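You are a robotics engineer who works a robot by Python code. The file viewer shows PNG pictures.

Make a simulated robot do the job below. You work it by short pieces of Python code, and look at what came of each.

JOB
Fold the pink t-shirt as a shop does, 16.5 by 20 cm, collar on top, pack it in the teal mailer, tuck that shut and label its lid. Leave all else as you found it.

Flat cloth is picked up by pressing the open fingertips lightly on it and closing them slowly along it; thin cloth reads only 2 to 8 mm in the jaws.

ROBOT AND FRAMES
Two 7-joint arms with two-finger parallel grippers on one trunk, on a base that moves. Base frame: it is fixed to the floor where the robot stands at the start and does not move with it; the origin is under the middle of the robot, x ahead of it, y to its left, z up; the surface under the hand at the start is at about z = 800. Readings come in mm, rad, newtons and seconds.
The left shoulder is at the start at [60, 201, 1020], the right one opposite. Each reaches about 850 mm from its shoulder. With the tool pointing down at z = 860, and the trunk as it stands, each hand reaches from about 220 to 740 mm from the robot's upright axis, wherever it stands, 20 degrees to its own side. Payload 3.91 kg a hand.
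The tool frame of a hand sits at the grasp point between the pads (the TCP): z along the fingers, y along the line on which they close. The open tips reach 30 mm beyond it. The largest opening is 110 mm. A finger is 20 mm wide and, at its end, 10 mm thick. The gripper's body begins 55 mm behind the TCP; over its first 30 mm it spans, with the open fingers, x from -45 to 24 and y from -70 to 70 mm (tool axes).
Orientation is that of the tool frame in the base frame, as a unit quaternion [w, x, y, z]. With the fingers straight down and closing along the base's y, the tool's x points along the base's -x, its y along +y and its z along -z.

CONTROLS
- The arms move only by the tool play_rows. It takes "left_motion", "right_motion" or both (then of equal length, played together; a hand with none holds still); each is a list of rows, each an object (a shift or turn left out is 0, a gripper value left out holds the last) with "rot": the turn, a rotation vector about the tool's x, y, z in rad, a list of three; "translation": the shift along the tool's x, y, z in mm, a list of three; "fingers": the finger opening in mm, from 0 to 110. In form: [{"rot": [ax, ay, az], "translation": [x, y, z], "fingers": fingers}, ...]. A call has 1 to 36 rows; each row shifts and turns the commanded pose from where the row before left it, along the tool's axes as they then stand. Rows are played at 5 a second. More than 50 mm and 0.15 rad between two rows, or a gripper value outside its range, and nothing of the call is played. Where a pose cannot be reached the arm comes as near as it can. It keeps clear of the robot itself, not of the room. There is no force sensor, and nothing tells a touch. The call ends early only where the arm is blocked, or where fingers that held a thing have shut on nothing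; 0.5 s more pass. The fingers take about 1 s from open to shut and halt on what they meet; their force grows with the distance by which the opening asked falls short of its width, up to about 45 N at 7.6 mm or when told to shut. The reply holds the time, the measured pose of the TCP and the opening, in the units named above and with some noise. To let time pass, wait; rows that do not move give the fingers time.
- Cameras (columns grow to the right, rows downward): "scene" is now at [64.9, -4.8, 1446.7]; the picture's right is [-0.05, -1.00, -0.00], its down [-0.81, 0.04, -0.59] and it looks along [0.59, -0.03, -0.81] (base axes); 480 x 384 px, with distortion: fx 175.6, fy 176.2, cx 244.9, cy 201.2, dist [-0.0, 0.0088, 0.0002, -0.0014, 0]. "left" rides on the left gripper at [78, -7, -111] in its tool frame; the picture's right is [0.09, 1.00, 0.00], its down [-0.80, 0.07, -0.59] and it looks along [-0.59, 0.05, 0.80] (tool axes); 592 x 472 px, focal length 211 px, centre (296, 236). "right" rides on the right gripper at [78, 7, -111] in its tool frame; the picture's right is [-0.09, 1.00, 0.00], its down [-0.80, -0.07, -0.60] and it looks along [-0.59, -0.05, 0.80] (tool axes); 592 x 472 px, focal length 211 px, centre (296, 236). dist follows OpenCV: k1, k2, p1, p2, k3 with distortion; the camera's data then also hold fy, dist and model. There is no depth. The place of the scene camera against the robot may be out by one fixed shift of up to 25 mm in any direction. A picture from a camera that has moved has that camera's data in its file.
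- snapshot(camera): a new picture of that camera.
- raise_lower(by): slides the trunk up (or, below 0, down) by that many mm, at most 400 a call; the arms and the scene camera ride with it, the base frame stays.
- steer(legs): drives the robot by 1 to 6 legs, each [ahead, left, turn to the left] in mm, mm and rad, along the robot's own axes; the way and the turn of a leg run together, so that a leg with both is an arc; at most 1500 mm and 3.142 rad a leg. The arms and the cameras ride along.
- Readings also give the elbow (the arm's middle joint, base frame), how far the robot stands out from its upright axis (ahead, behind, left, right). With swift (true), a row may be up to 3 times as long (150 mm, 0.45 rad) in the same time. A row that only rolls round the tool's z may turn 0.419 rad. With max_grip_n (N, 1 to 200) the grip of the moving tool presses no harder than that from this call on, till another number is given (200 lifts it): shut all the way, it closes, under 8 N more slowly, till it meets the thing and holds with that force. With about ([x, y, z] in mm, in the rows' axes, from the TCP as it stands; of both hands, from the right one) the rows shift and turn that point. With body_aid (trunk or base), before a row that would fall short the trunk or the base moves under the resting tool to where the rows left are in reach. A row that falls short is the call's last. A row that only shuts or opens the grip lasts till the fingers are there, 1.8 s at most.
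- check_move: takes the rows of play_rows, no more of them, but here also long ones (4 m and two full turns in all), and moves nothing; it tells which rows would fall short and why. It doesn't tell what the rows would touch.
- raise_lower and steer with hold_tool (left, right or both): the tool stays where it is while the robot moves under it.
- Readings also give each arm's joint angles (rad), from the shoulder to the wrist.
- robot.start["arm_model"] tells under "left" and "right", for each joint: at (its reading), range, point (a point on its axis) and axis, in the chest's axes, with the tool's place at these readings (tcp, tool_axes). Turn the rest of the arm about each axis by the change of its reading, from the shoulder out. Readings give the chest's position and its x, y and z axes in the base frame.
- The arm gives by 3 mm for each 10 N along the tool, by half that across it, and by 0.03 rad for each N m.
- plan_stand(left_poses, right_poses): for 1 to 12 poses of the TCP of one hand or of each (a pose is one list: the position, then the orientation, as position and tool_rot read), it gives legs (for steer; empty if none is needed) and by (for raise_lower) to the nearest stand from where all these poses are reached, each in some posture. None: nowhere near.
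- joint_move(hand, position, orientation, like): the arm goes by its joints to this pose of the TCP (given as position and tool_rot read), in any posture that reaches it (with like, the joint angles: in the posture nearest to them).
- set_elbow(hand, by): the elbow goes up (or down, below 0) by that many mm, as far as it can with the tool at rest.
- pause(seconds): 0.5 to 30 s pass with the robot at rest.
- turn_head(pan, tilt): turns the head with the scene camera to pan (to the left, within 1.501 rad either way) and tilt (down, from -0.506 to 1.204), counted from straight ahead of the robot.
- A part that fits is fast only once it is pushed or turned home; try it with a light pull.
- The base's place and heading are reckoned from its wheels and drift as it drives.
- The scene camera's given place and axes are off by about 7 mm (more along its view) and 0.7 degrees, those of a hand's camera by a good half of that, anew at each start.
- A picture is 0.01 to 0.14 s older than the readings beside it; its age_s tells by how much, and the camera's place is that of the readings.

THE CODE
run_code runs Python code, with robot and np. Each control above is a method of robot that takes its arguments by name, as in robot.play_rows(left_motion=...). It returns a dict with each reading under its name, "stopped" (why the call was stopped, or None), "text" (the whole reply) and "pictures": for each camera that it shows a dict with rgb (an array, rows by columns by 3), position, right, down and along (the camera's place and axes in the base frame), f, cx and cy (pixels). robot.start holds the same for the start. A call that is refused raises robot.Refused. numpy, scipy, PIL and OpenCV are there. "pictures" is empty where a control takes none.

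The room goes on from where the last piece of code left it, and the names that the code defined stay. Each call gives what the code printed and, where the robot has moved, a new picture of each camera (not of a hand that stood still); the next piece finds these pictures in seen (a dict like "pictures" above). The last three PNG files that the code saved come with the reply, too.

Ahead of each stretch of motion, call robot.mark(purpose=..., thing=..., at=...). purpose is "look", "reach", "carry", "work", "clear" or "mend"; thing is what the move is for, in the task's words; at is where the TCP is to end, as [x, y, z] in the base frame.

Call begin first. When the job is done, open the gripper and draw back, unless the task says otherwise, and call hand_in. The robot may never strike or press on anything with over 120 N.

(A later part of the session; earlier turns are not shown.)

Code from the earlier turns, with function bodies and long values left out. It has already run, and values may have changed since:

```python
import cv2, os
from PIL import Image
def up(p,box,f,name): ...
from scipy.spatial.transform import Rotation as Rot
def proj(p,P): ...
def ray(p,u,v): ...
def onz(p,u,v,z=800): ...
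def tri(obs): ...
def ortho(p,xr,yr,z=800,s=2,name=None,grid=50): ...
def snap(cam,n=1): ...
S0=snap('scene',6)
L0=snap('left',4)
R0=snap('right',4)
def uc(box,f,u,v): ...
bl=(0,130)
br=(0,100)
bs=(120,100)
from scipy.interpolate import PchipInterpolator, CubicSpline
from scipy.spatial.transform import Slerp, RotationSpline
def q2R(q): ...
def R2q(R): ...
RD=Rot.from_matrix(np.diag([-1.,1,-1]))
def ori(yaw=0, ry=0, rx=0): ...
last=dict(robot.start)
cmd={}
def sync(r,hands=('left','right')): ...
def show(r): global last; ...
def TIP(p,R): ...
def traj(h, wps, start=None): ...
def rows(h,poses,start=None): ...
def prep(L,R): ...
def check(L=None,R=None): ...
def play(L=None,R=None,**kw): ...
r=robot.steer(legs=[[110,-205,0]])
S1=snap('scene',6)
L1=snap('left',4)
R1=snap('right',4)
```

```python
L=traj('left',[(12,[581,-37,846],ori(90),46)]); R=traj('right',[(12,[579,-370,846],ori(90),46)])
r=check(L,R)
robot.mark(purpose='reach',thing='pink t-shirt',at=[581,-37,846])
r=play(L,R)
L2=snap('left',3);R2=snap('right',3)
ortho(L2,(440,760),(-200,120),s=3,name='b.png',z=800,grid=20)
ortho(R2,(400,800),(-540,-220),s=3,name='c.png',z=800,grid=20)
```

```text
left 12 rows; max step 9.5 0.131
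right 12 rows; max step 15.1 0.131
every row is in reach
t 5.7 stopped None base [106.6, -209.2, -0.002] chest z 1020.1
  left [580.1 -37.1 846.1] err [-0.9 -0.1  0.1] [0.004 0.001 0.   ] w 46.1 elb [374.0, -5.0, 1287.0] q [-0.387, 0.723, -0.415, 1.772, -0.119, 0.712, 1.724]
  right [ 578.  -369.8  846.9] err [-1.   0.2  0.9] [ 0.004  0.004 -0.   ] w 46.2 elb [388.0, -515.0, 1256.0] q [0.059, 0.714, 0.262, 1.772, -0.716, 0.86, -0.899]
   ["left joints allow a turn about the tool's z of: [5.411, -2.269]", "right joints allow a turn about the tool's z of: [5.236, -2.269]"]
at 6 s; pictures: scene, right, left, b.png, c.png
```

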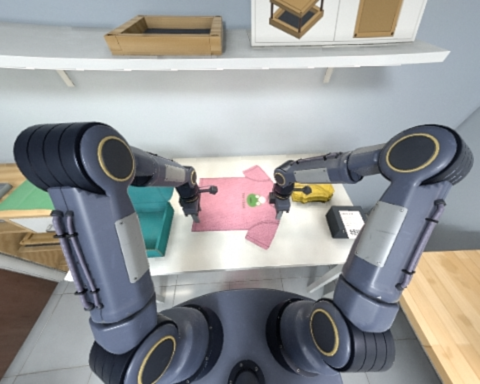

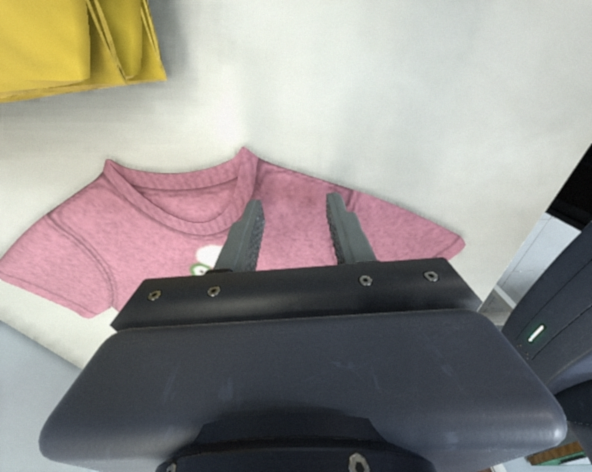

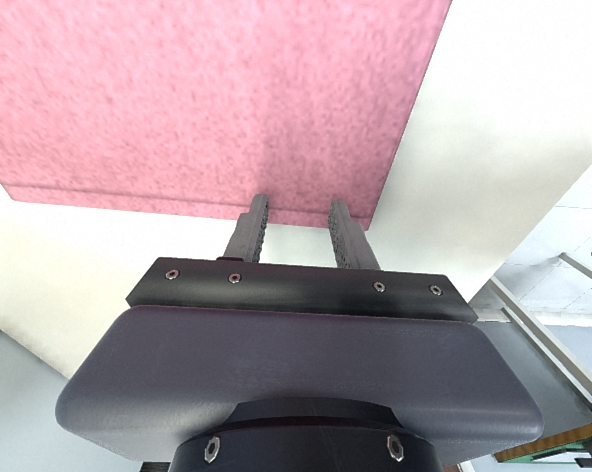

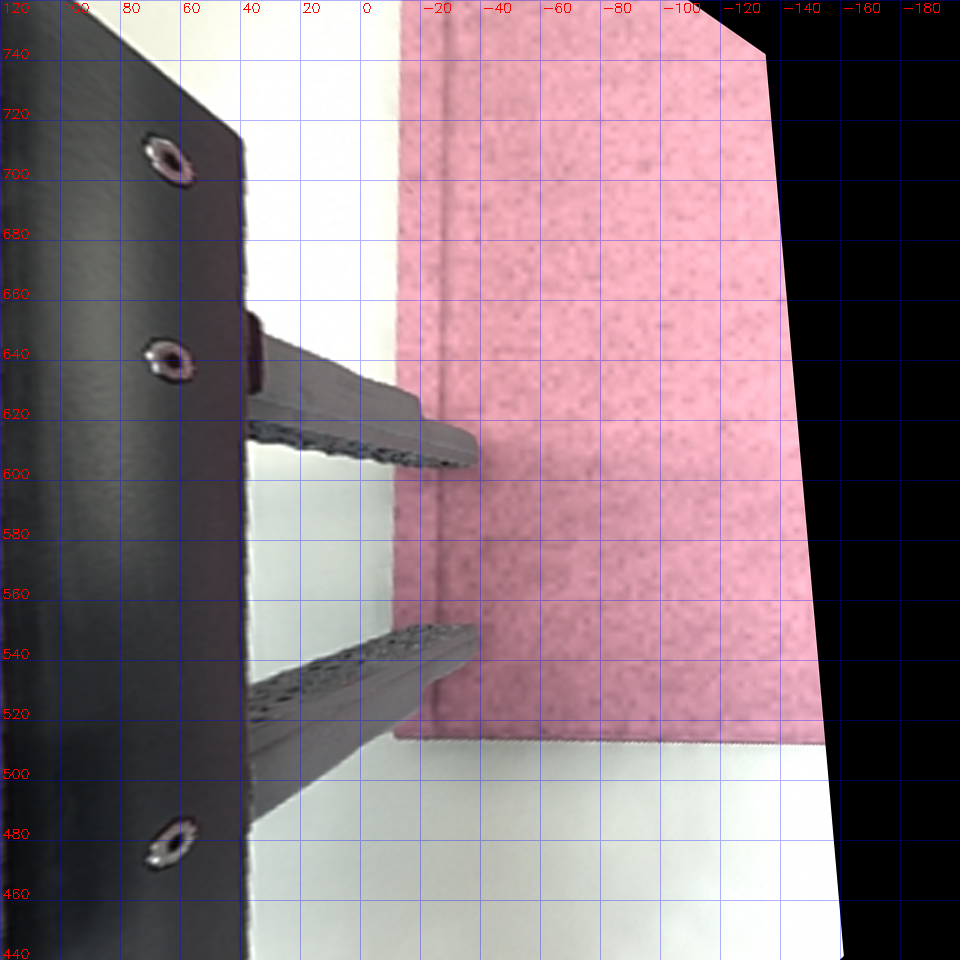

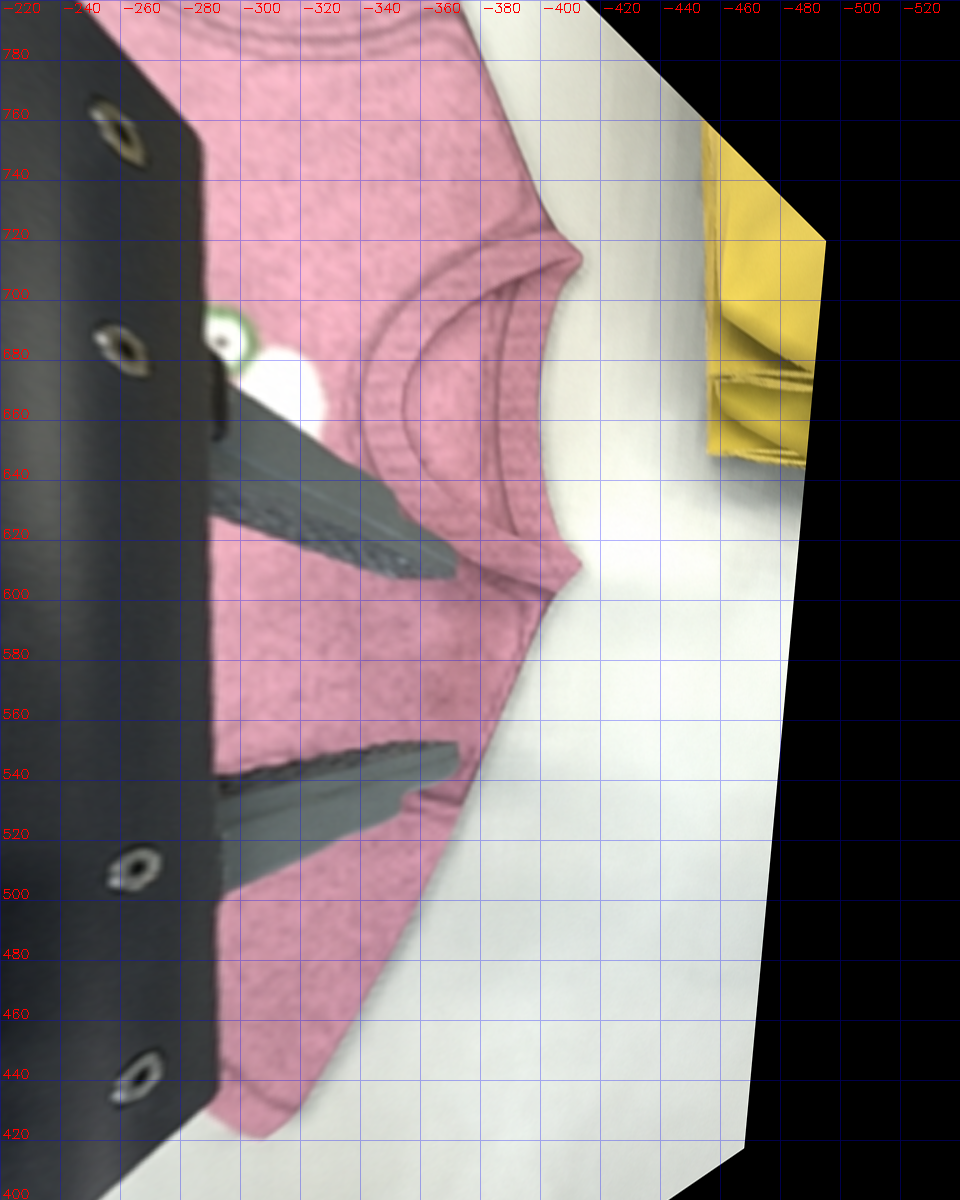

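```python
robot.mark(purpose='reach',thing='pink t-shirt',at=[582,-35,830])
r=play(traj('left',[(3,[582,-35,834],None,None),(2,[582,-35,830.5],None,None)]),traj('right',[(3,[581,-369,833.5],None,None),(2,[581,-369,830],None,None)]))
def read(n=4):
    rs=[robot.snapshot(camera='scene') for i in range(n)]
    for h in('left','right'):
        if h+'_position' in rs[0]:
            p=np.mean([q[h+'_position'] for q in rs],0); print(h,p.round(1),'err',(p-cmd[h][0]).round(1),'w',np.mean([q[h+'_width'] for q in rs]).round(1))
read()
```

```text
t 7.0 stopped None base [106.6, -209.2, -0.002] chest z 1020.3
  left [581.3 -34.8 832.5] err [-0.7  0.2  2. ] [0.004 0.001 0.   ] w 46.1 elb [383.0, -6.0, 1280.0] q [-0.367, 0.754, -0.412, 1.77, -0.113, 0.677, 1.714]
  right [ 580.1 -368.6  832.2] err [-0.9  0.4  2.2] [0.006 0.003 0.003] w 46.2 elb [397.0, -513.0, 1248.0] q [0.058, 0.75, 0.246, 1.766, -0.735, 0.829, -0.885]
   ["left joints allow a turn about the tool's z of: [5.411, -2.269]", "right joints allow a turn about the tool's z of: [5.236, -2.443]"]
at 7 s; pictures: scene, right, left
```

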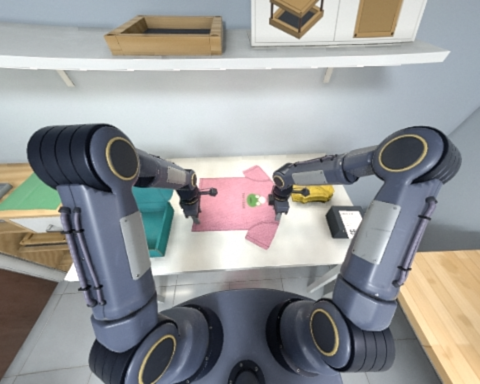

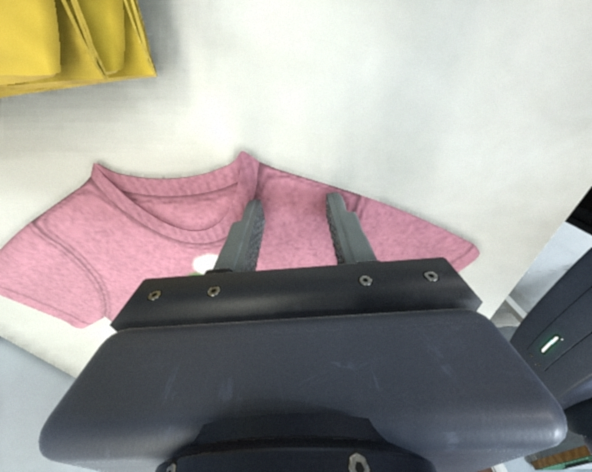

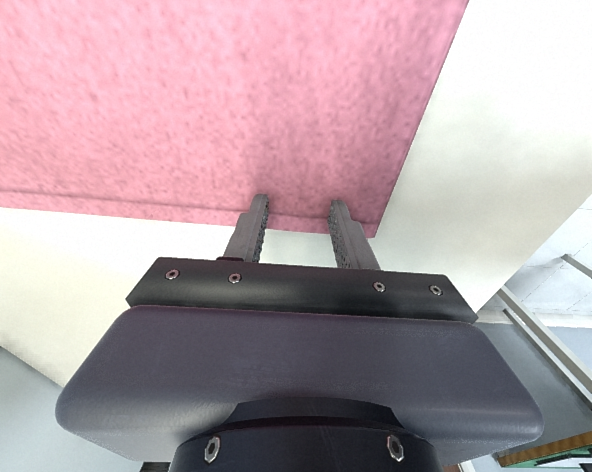

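```python
robot.mark(purpose='work',thing='pink t-shirt',at=[582,-35,830])
def shut(h,n=7): return traj(h,[(n,None,None,0)])
r=play(shut('left'),shut('right'))
def zoom(ps,name,box=(170,120,420,300),f=3):
    ims=[cv2.resize(p['rgb'][box[1]:box[3],box[0]:box[2]],None,fx=f,fy=f,interpolation=cv2.INTER_CUBIC) for p in ps]
    Image.fromarray(np.hstack(ims)).save(name)
zoom([snap('left',2),snap('right',2)],'a.png')
```

```text
t 9.6 stopped None base [106.6, -209.2, -0.002] chest z 1020.2
  left [580.6 -35.2 832.5] err [-1.4 -0.2  2. ] [0.004 0.001 0.   ] w 3.2 elb [383.0, -6.0, 1280.0] q [-0.367, 0.754, -0.412, 1.772, -0.113, 0.679, 1.714]
  right [ 580.2 -368.6  832.2] err [-0.8  0.4  2.2] [ 0.004 -0.001 -0.   ] w 3.1 elb [397.0, -514.0, 1248.0] q [0.061, 0.75, 0.248, 1.765, -0.73, 0.831, -0.892]
   ["left joints allow a turn about the tool's z of: [5.411, -2.269]", "right joints allow a turn about the tool's z of: [5.236, -2.443]"]
at 10 s; pictures: scene, right, left, a.png
```

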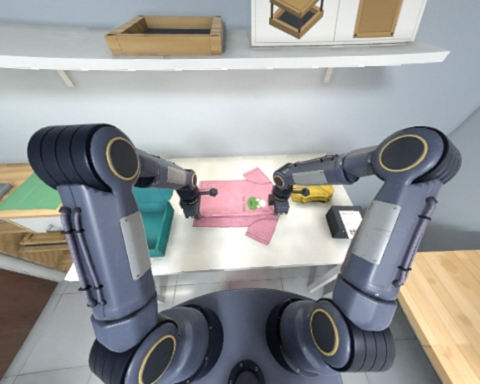

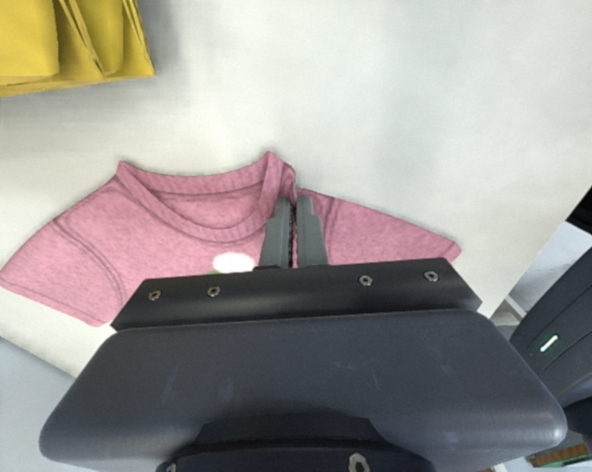

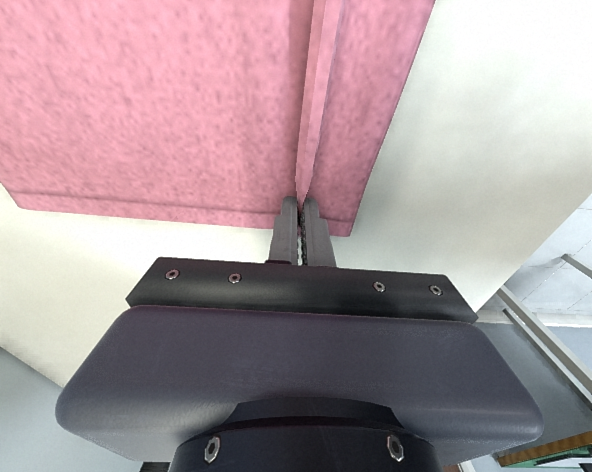

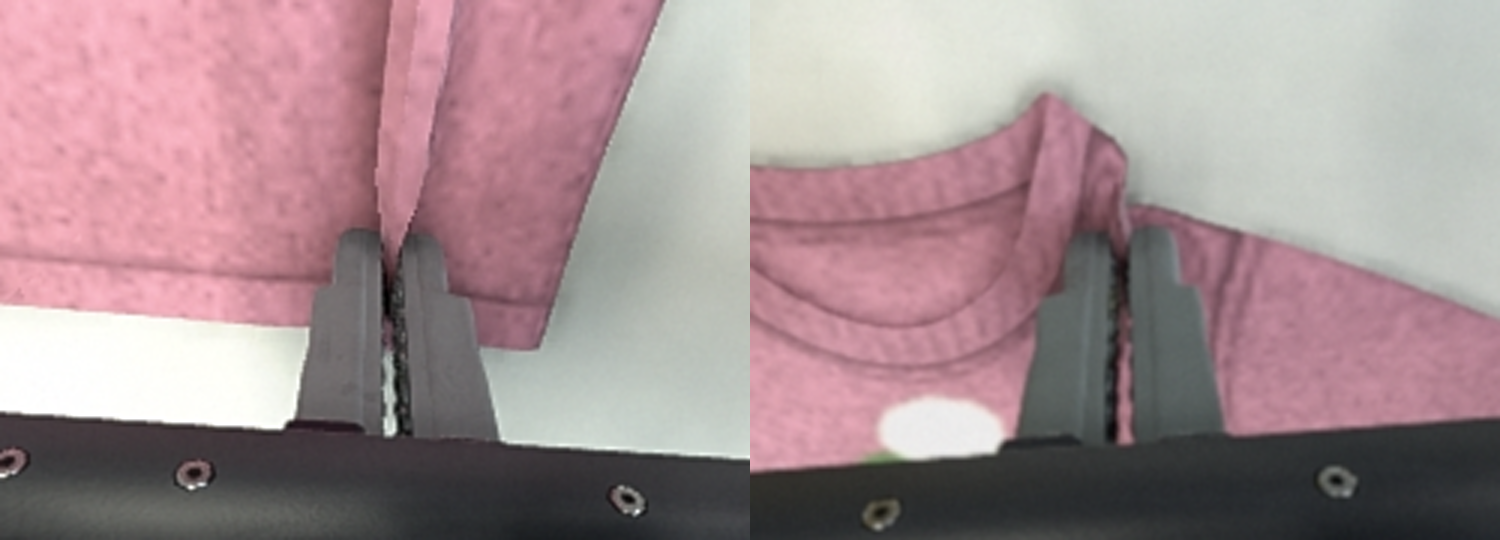

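```python
def both(wps,yl,yr,Rl=None,Rr=None):
    return (traj('left',[(n,[x,yl+dy,z],None,None) for n,x,dy,z in wps]),traj('right',[(n,[x,yr+dy,z],None,None) for n,x,dy,z in wps]))
L,R=both([(2,582,0,850),(4,560,-4,965),(5,450,-12,1090),(4,385,-16,1135),(2,378,-17,1140)],-34.5,-370)
check(L,R)
robot.mark(purpose='work',thing='pink t-shirt',at=[378,-52,1140])
r=play(L,R)
```

```text
left 17 rows; max step 37.5 0.0
right 17 rows; max step 37.5 0.0
every row is in reach
t 14.1 stopped None base [106.6, -209.2, -0.002] chest z 1020.1
  left [ 376.6  -50.9 1139.9] err [-1.4  0.6 -0.1] [-0.     0.003  0.   ] w 3.2 elb [133.0, 143.0, 1318.0] q [-0.909, -0.168, -0.253, 1.864, -0.314, 1.656, 2.244]
  right [ 377.1 -386.9 1139.9] err [-0.9  0.1 -0.1] [ 0.001 -0.001 -0.   ] w 3.1 elb [99.0, -531.0, 1331.0] q [-0.024, -0.202, 0.461, 1.868, -0.222, 1.614, -1.094]
   ["left joints allow a turn about the tool's z of: [5.76, -0.698]", "right joints allow a turn about the tool's z of: [4.712, -1.92]"]
at 14 s; pictures: scene, right, left
```

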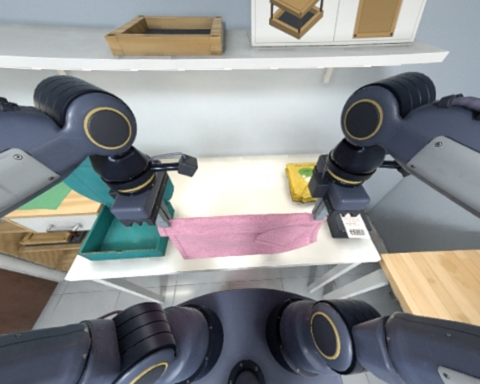

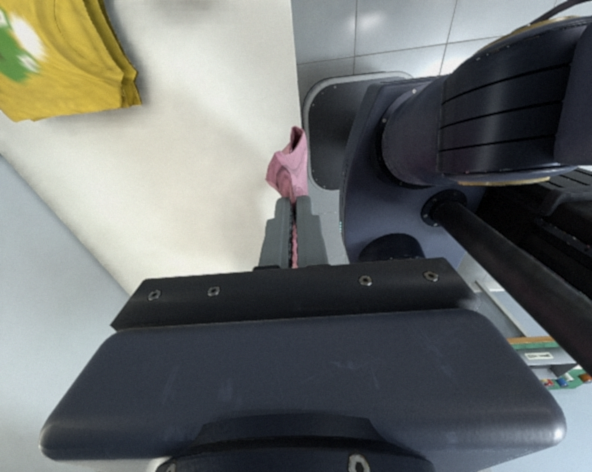

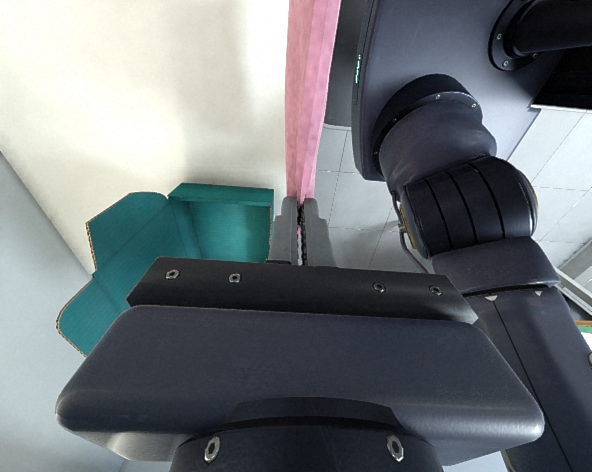

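```python
S3=snap('scene',6);L3=snap('left',4);R3=snap('right',3)
up(L3,(40,160,300,380),5,'a.png')
up(S3,(50,130,350,280),5,'b.png')
up(S0,(120,110,260,250),8,'c.png')
```

```text
at 15 s; pictures: a.png, b.png, c.png
```

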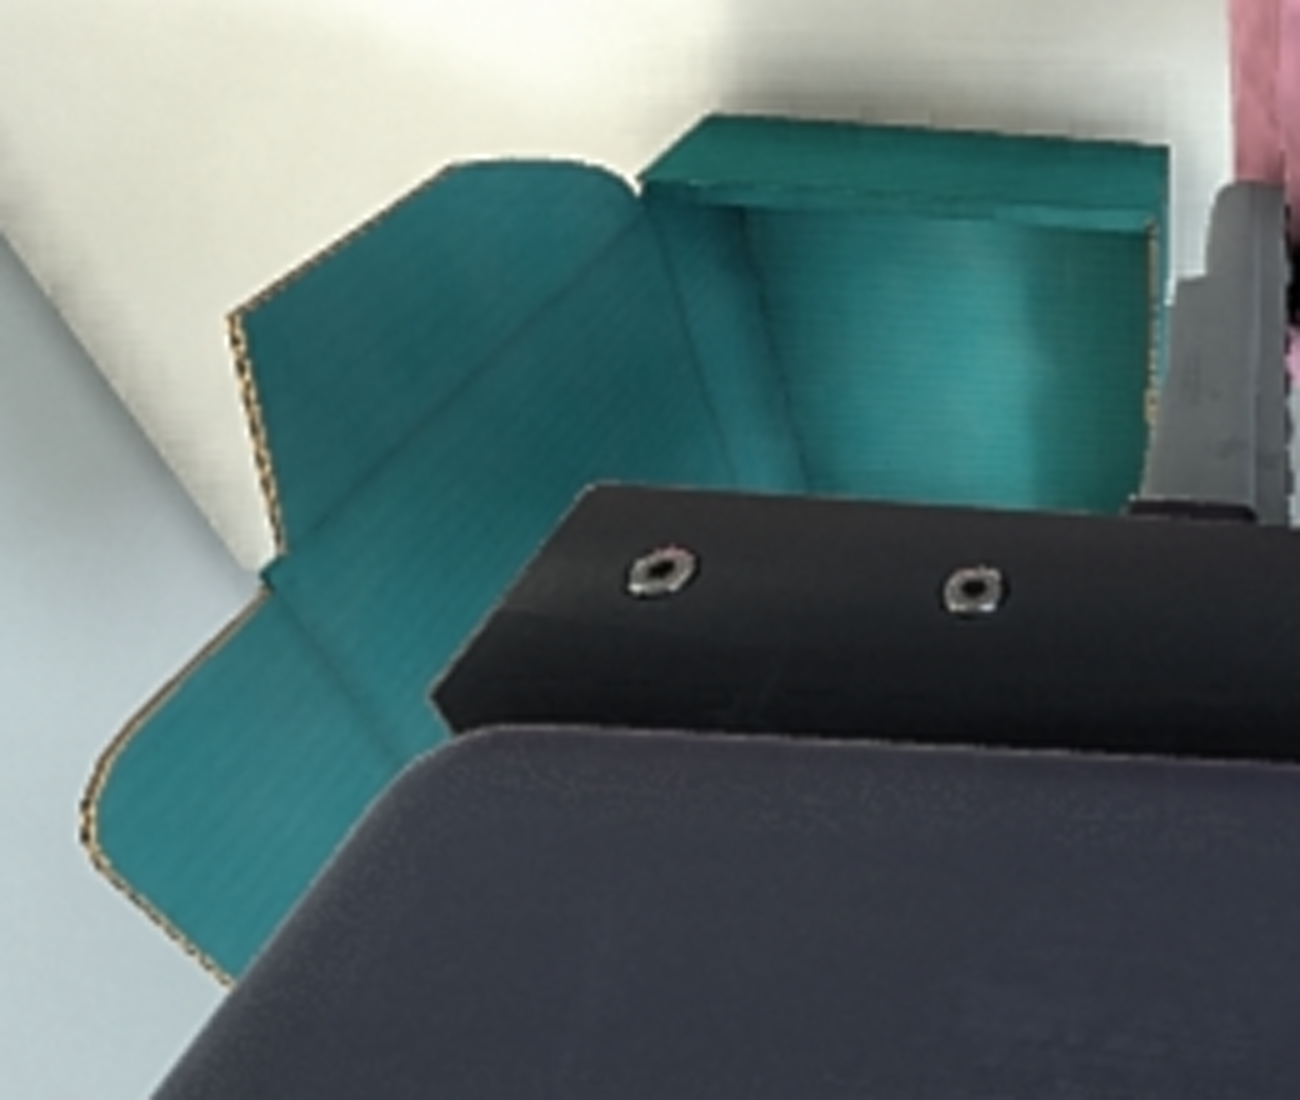

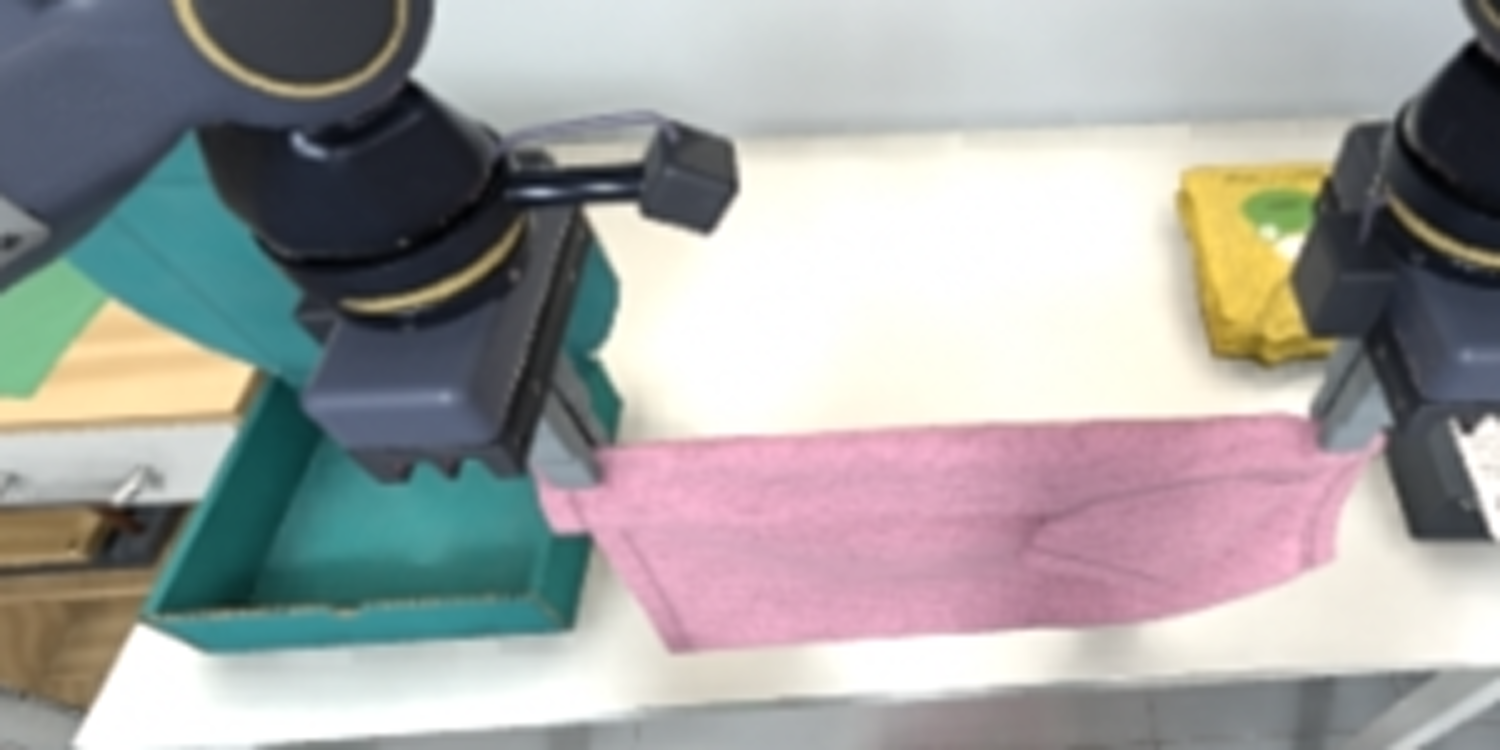

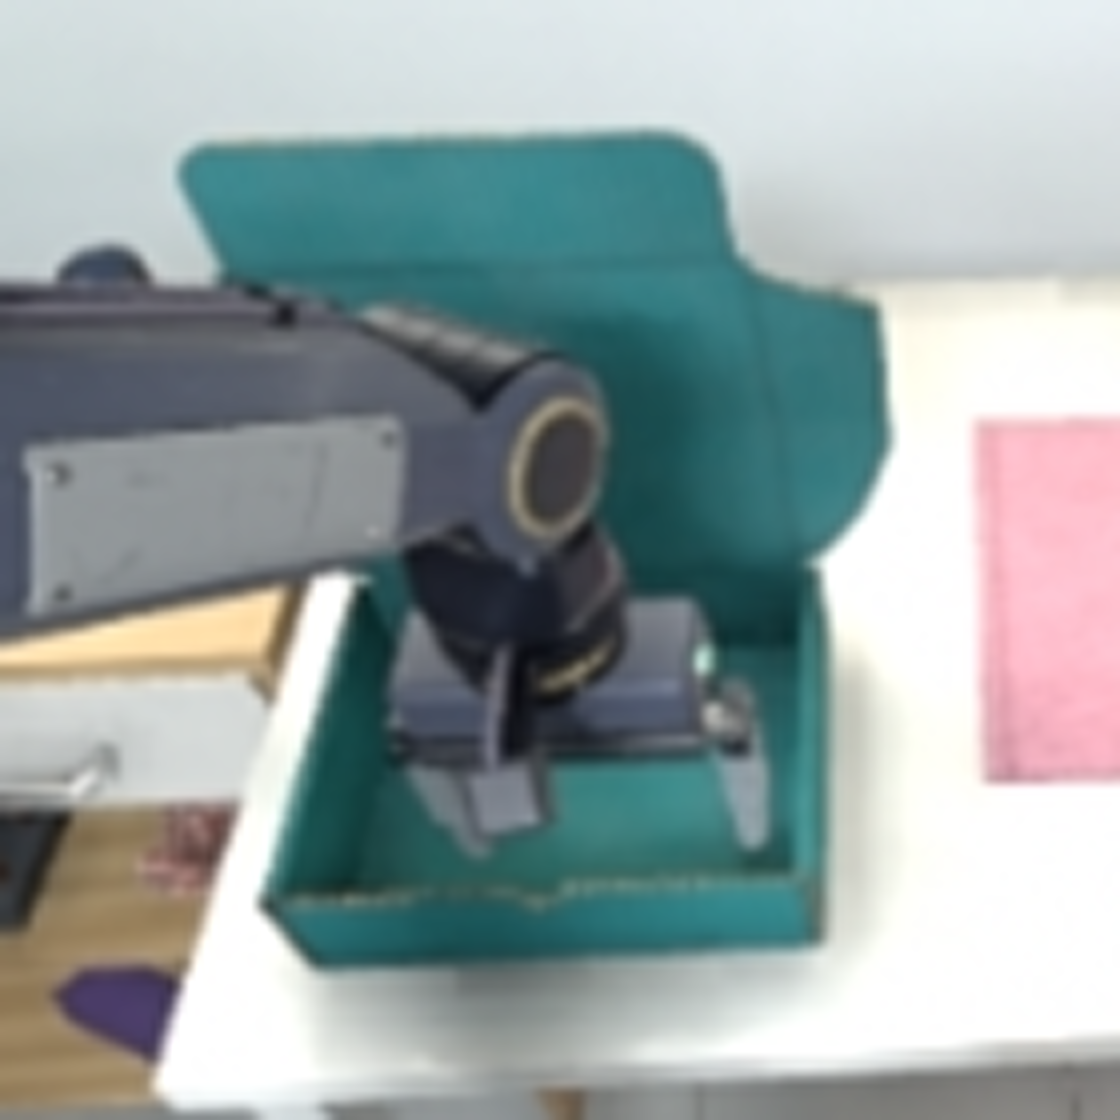

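```python
def cs(p,d=(12,5,0)):
    q=dict(p); q['position']=p['position']+np.array(d); return q
def ony(p,u,v,y): 
    d=ray(p,u,v); return p['position']+d*(y-p['position'][1])/d[1]
def onx(p,u,v,x): 
    d=ray(p,u,v); return p['position']+d*(x-p['position'][0])/d[0]
b3=(40,160)
for nm,a,c in [('wing tip',(230,315),(878,303)),('lid corner',(262,575),(742,260)),('hinge',(640,185),(815,560)),('front top',(1168,212),(822,875)),('front bot',(1168,147),(820,942)),('flap',(85,830),(665,130))]:
    X,e=tri([(L3,*uc(b3,5,*a)),(cs(S0),*uc((120,110),8,*c))]); print(nm,X.round(1),e)
for a in [(1168,147),(710,115)]: print(onz(L3,*uc(b3,5,*a),800).round(1))
for a in [(1168,212),(640,182),(262,575)]: print(ony(L3,*uc(b3,5,*a),76).round(1))
```

```text
wing tip [ 624.9   31.4 1035.8] [array([ 1.1, -0.5]), array([-0.1, -0.3])]
lid corner [ 621.5   89.8 1064.7] [array([ 2.1, -1.1]), array([-0.1, -0.7])]
hinge [622.   78.8 867. ] [array([ 0.2, -0.2]), array([-0.1, -0.1])]
front top [412.5  67.8 876.5] [array([-0.2,  0.2]), array([0.1, 0.1])]
front bot [419.5  76.9 796.4] [array([-0.3,  0.3]), array([0.2, 0.1])]
flap [ 629.3  113.3 1121.1] [array([ 1.2, -0.7]), array([-0. , -0.3])]
[418.7  74.5 800. ]
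[623.4  77.4 800. ]
[413.4  76.  860.2]
[620.   76.  870.4]
[ 607.5   76.  1078.5]
at 15 s; pictures: none, as the robot has not moved
```

```python
wp=[(2,392,1104,0),(4,470,1042,0),(4,560,957,4),(4,640,877,9),(3,684,828,14),(3,700,808,16)]
L=traj('left',[(n,TIP([x,-53,z],ori(90,a)),ori(90,a),None) for n,x,z,a in wp])
R=traj('right',[(n,TIP([x,-388.5,z],ori(90,a)),ori(90,a),None) for n,x,z,a in wp])
c=check(L,R)
if 'every row' in c['text']:
    robot.mark(purpose='work',thing='pink t-shirt',at=list(L[-1][0]))
    r=play(L,R)
    S=snap('scene',4); ortho(cs(S),(330,900),(-560,150),s=1.8,name='a.png',z=803)
```

```text
left 20 rows; max step 32.6 0.029
right 20 rows; max step 32.6 0.029
every row is in reach
t 19.3 stopped None base [106.6, -209.2, -0.002] chest z 1020.2
  left [707.5 -53.3 837.1] err [-0.8 -0.3  0.3] [ 0.003 -0.002  0.001] w 3.1 elb [475.0, -30.0, 1159.0] q [-0.206, 1.194, -0.349, 0.829, -0.007, 1.44, 1.644]
  right [ 707.6 -388.7  837.3] err [-0.7 -0.2  0.5] [ 0.001 -0.003 -0.   ] w 3.1 elb [478.0, -477.0, 1137.0] q [0.056, 1.175, 0.279, 0.834, -0.562, 1.504, -1.286]
   ["left joints allow a turn about the tool's z of: [4.887, -1.571]", "right joints allow a turn about the tool's z of: [4.712, -1.745]"]
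at 19 s; pictures: scene, right, left, a.png
```

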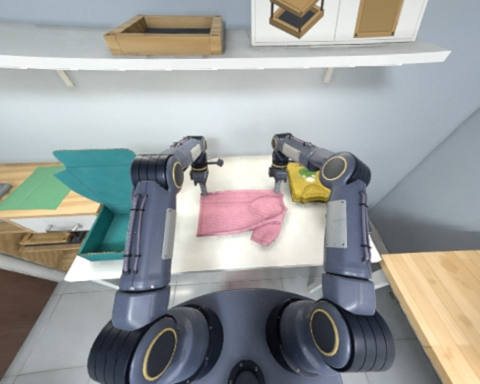

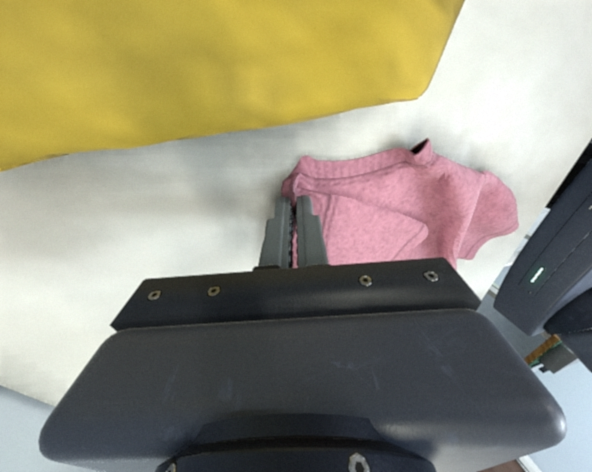

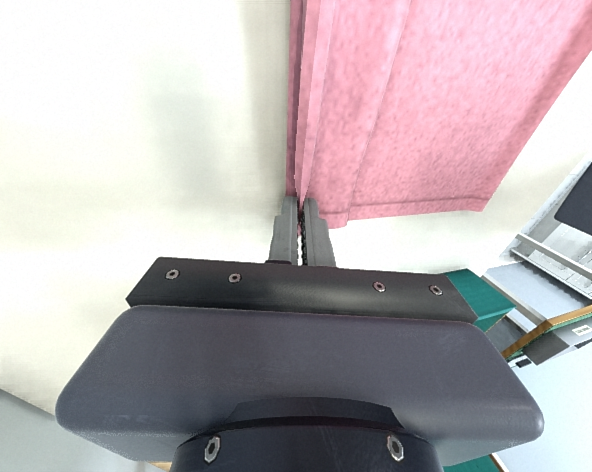

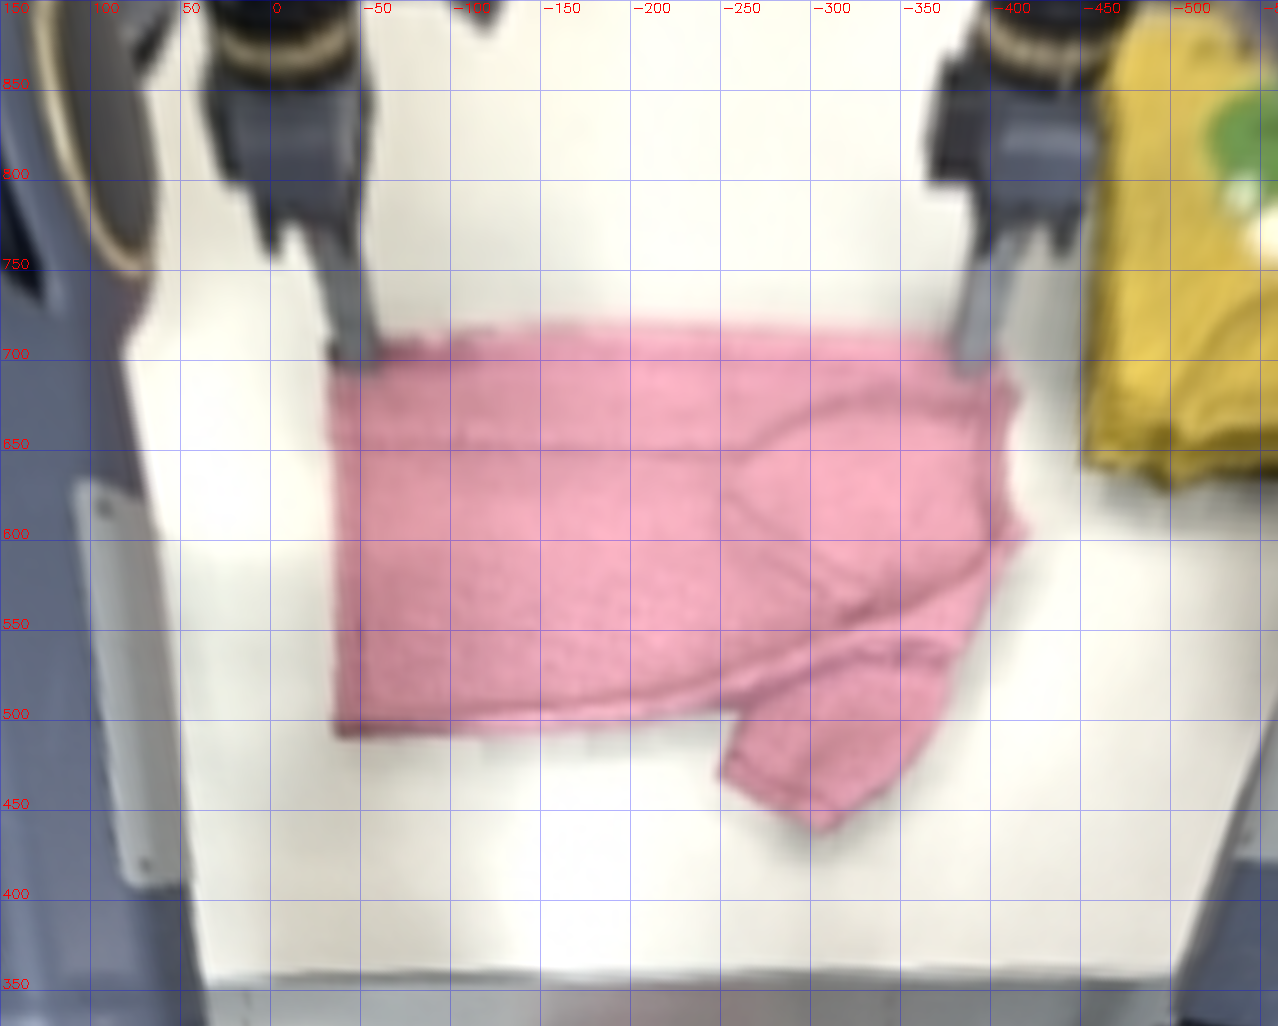

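```python
L4=snap('left',4);R4=snap('right',4)
up(R4,(260,110,540,280),5,'a.png')
up(L4,(240,0,592,280),3.5,'b.png')
up(S,(185,175,300,255),10,'c.png')
```

```text
at 19 s; pictures: a.png, b.png, c.png
```

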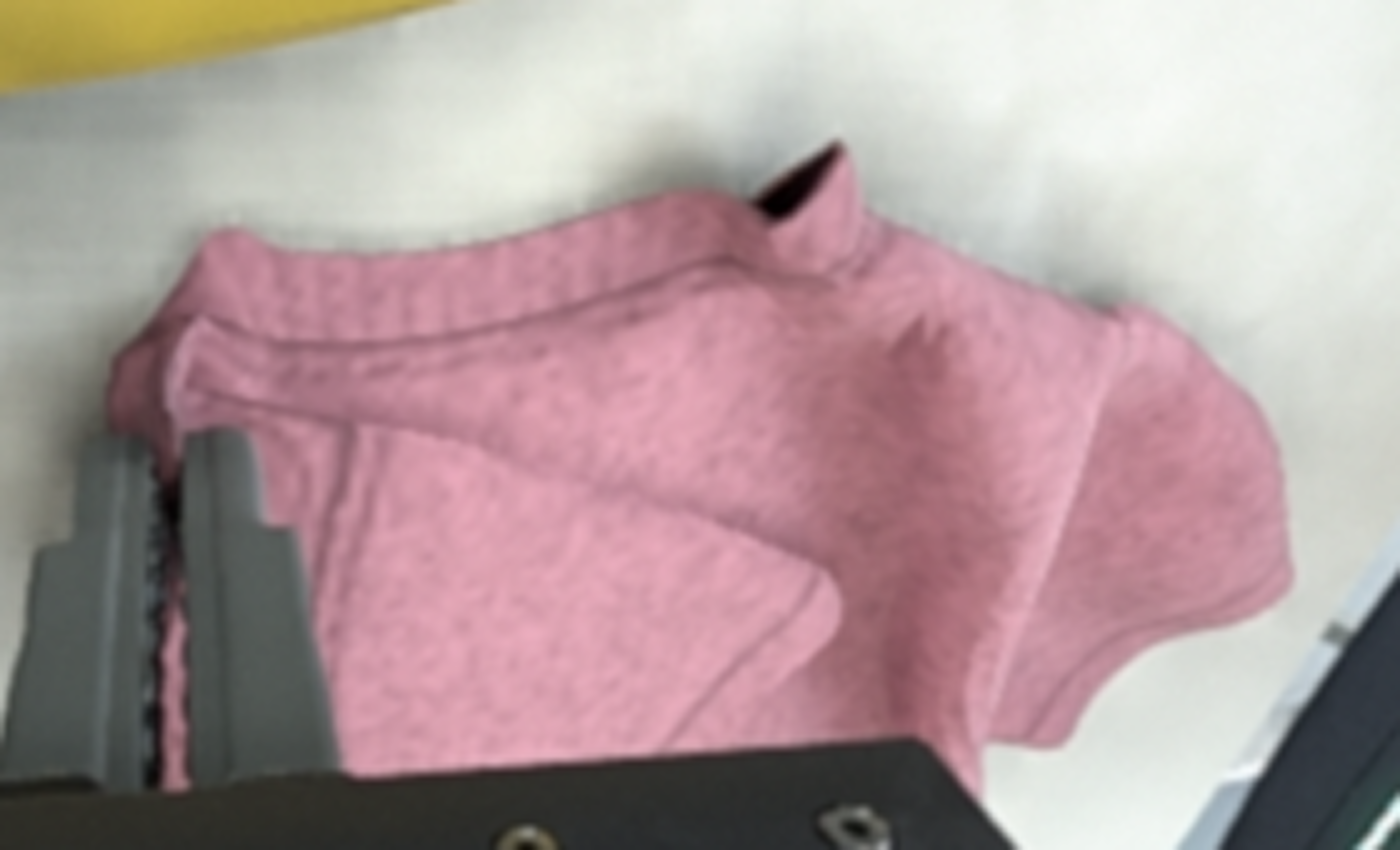

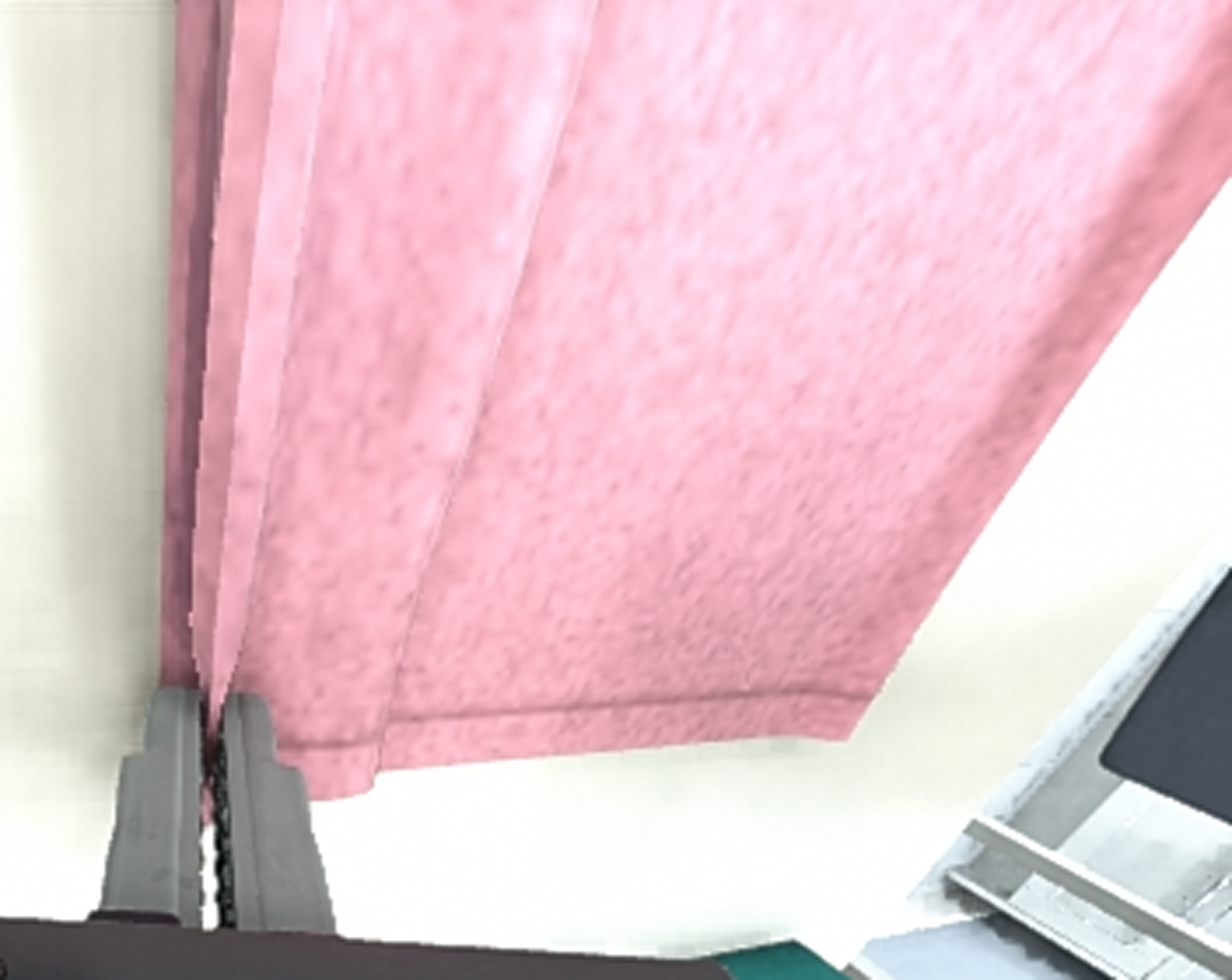

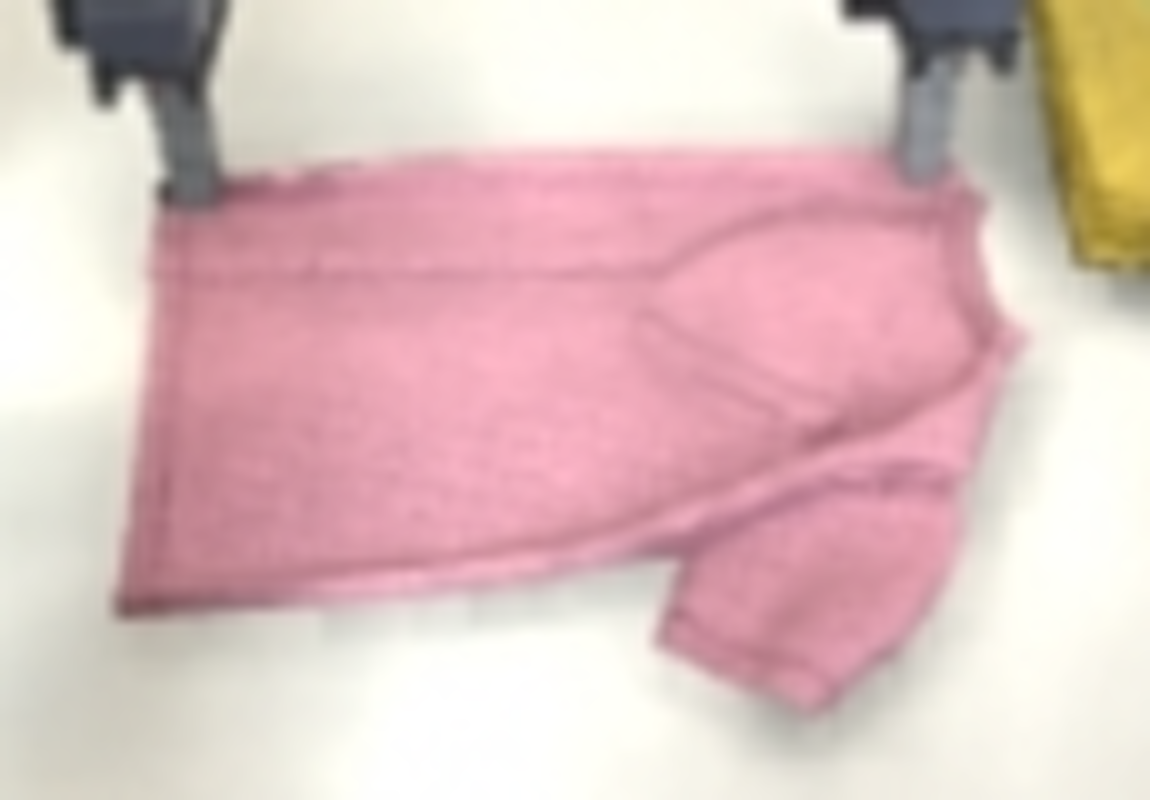

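```python
wp=[(3,722,816,12),(3,745,814,7),(2,752,808,6)]
L=traj('left',[(n,TIP([x,-53,z],ori(90,a)),ori(90,a),None) for n,x,z,a in wp])
R=traj('right',[(n,TIP([x,-389,z],ori(90,a)),ori(90,a),None) for n,x,z,a in wp])
c=check(L,R)
if 'every row' in c['text']:
    robot.mark(purpose='work',thing='pink t-shirt',at=list(L[-1][0]))
    r=play(L,R)
    S=snap('scene',4); ortho(cs(S),(400,850),(-500,50),s=2.2,name='a.png',z=803)
    R4=snap('right',4);up(R4,(260,110,540,280),5,'b.png')
```

```text
left 8 rows; max step 7.8 0.029
right 8 rows; max step 7.8 0.029
every row is in reach
t 21.3 stopped None base [106.6, -209.2, -0.002] chest z 1020.2
  left [754.9 -52.8 838.2] err [-0.2  0.2  0.4] [-0.003  0.003  0.003] w 3.1 elb [480.0, -31.0, 1147.0] q [-0.19, 1.23, -0.351, 0.721, -0.009, 1.339, 1.637]
  right [ 755.3 -389.4  838.2] err [ 0.2 -0.4  0.4] [-0.001  0.001  0.003] w 3.1 elb [483.0, -467.0, 1128.0] q [0.035, 1.213, 0.269, 0.724, -0.6, 1.401, -1.312]
   ["left joints allow a turn about the tool's z of: [4.887, -1.571]", "right joints allow a turn about the tool's z of: [4.538, -1.745]"]
at 21 s; pictures: scene, right, left, a.png, b.png
```

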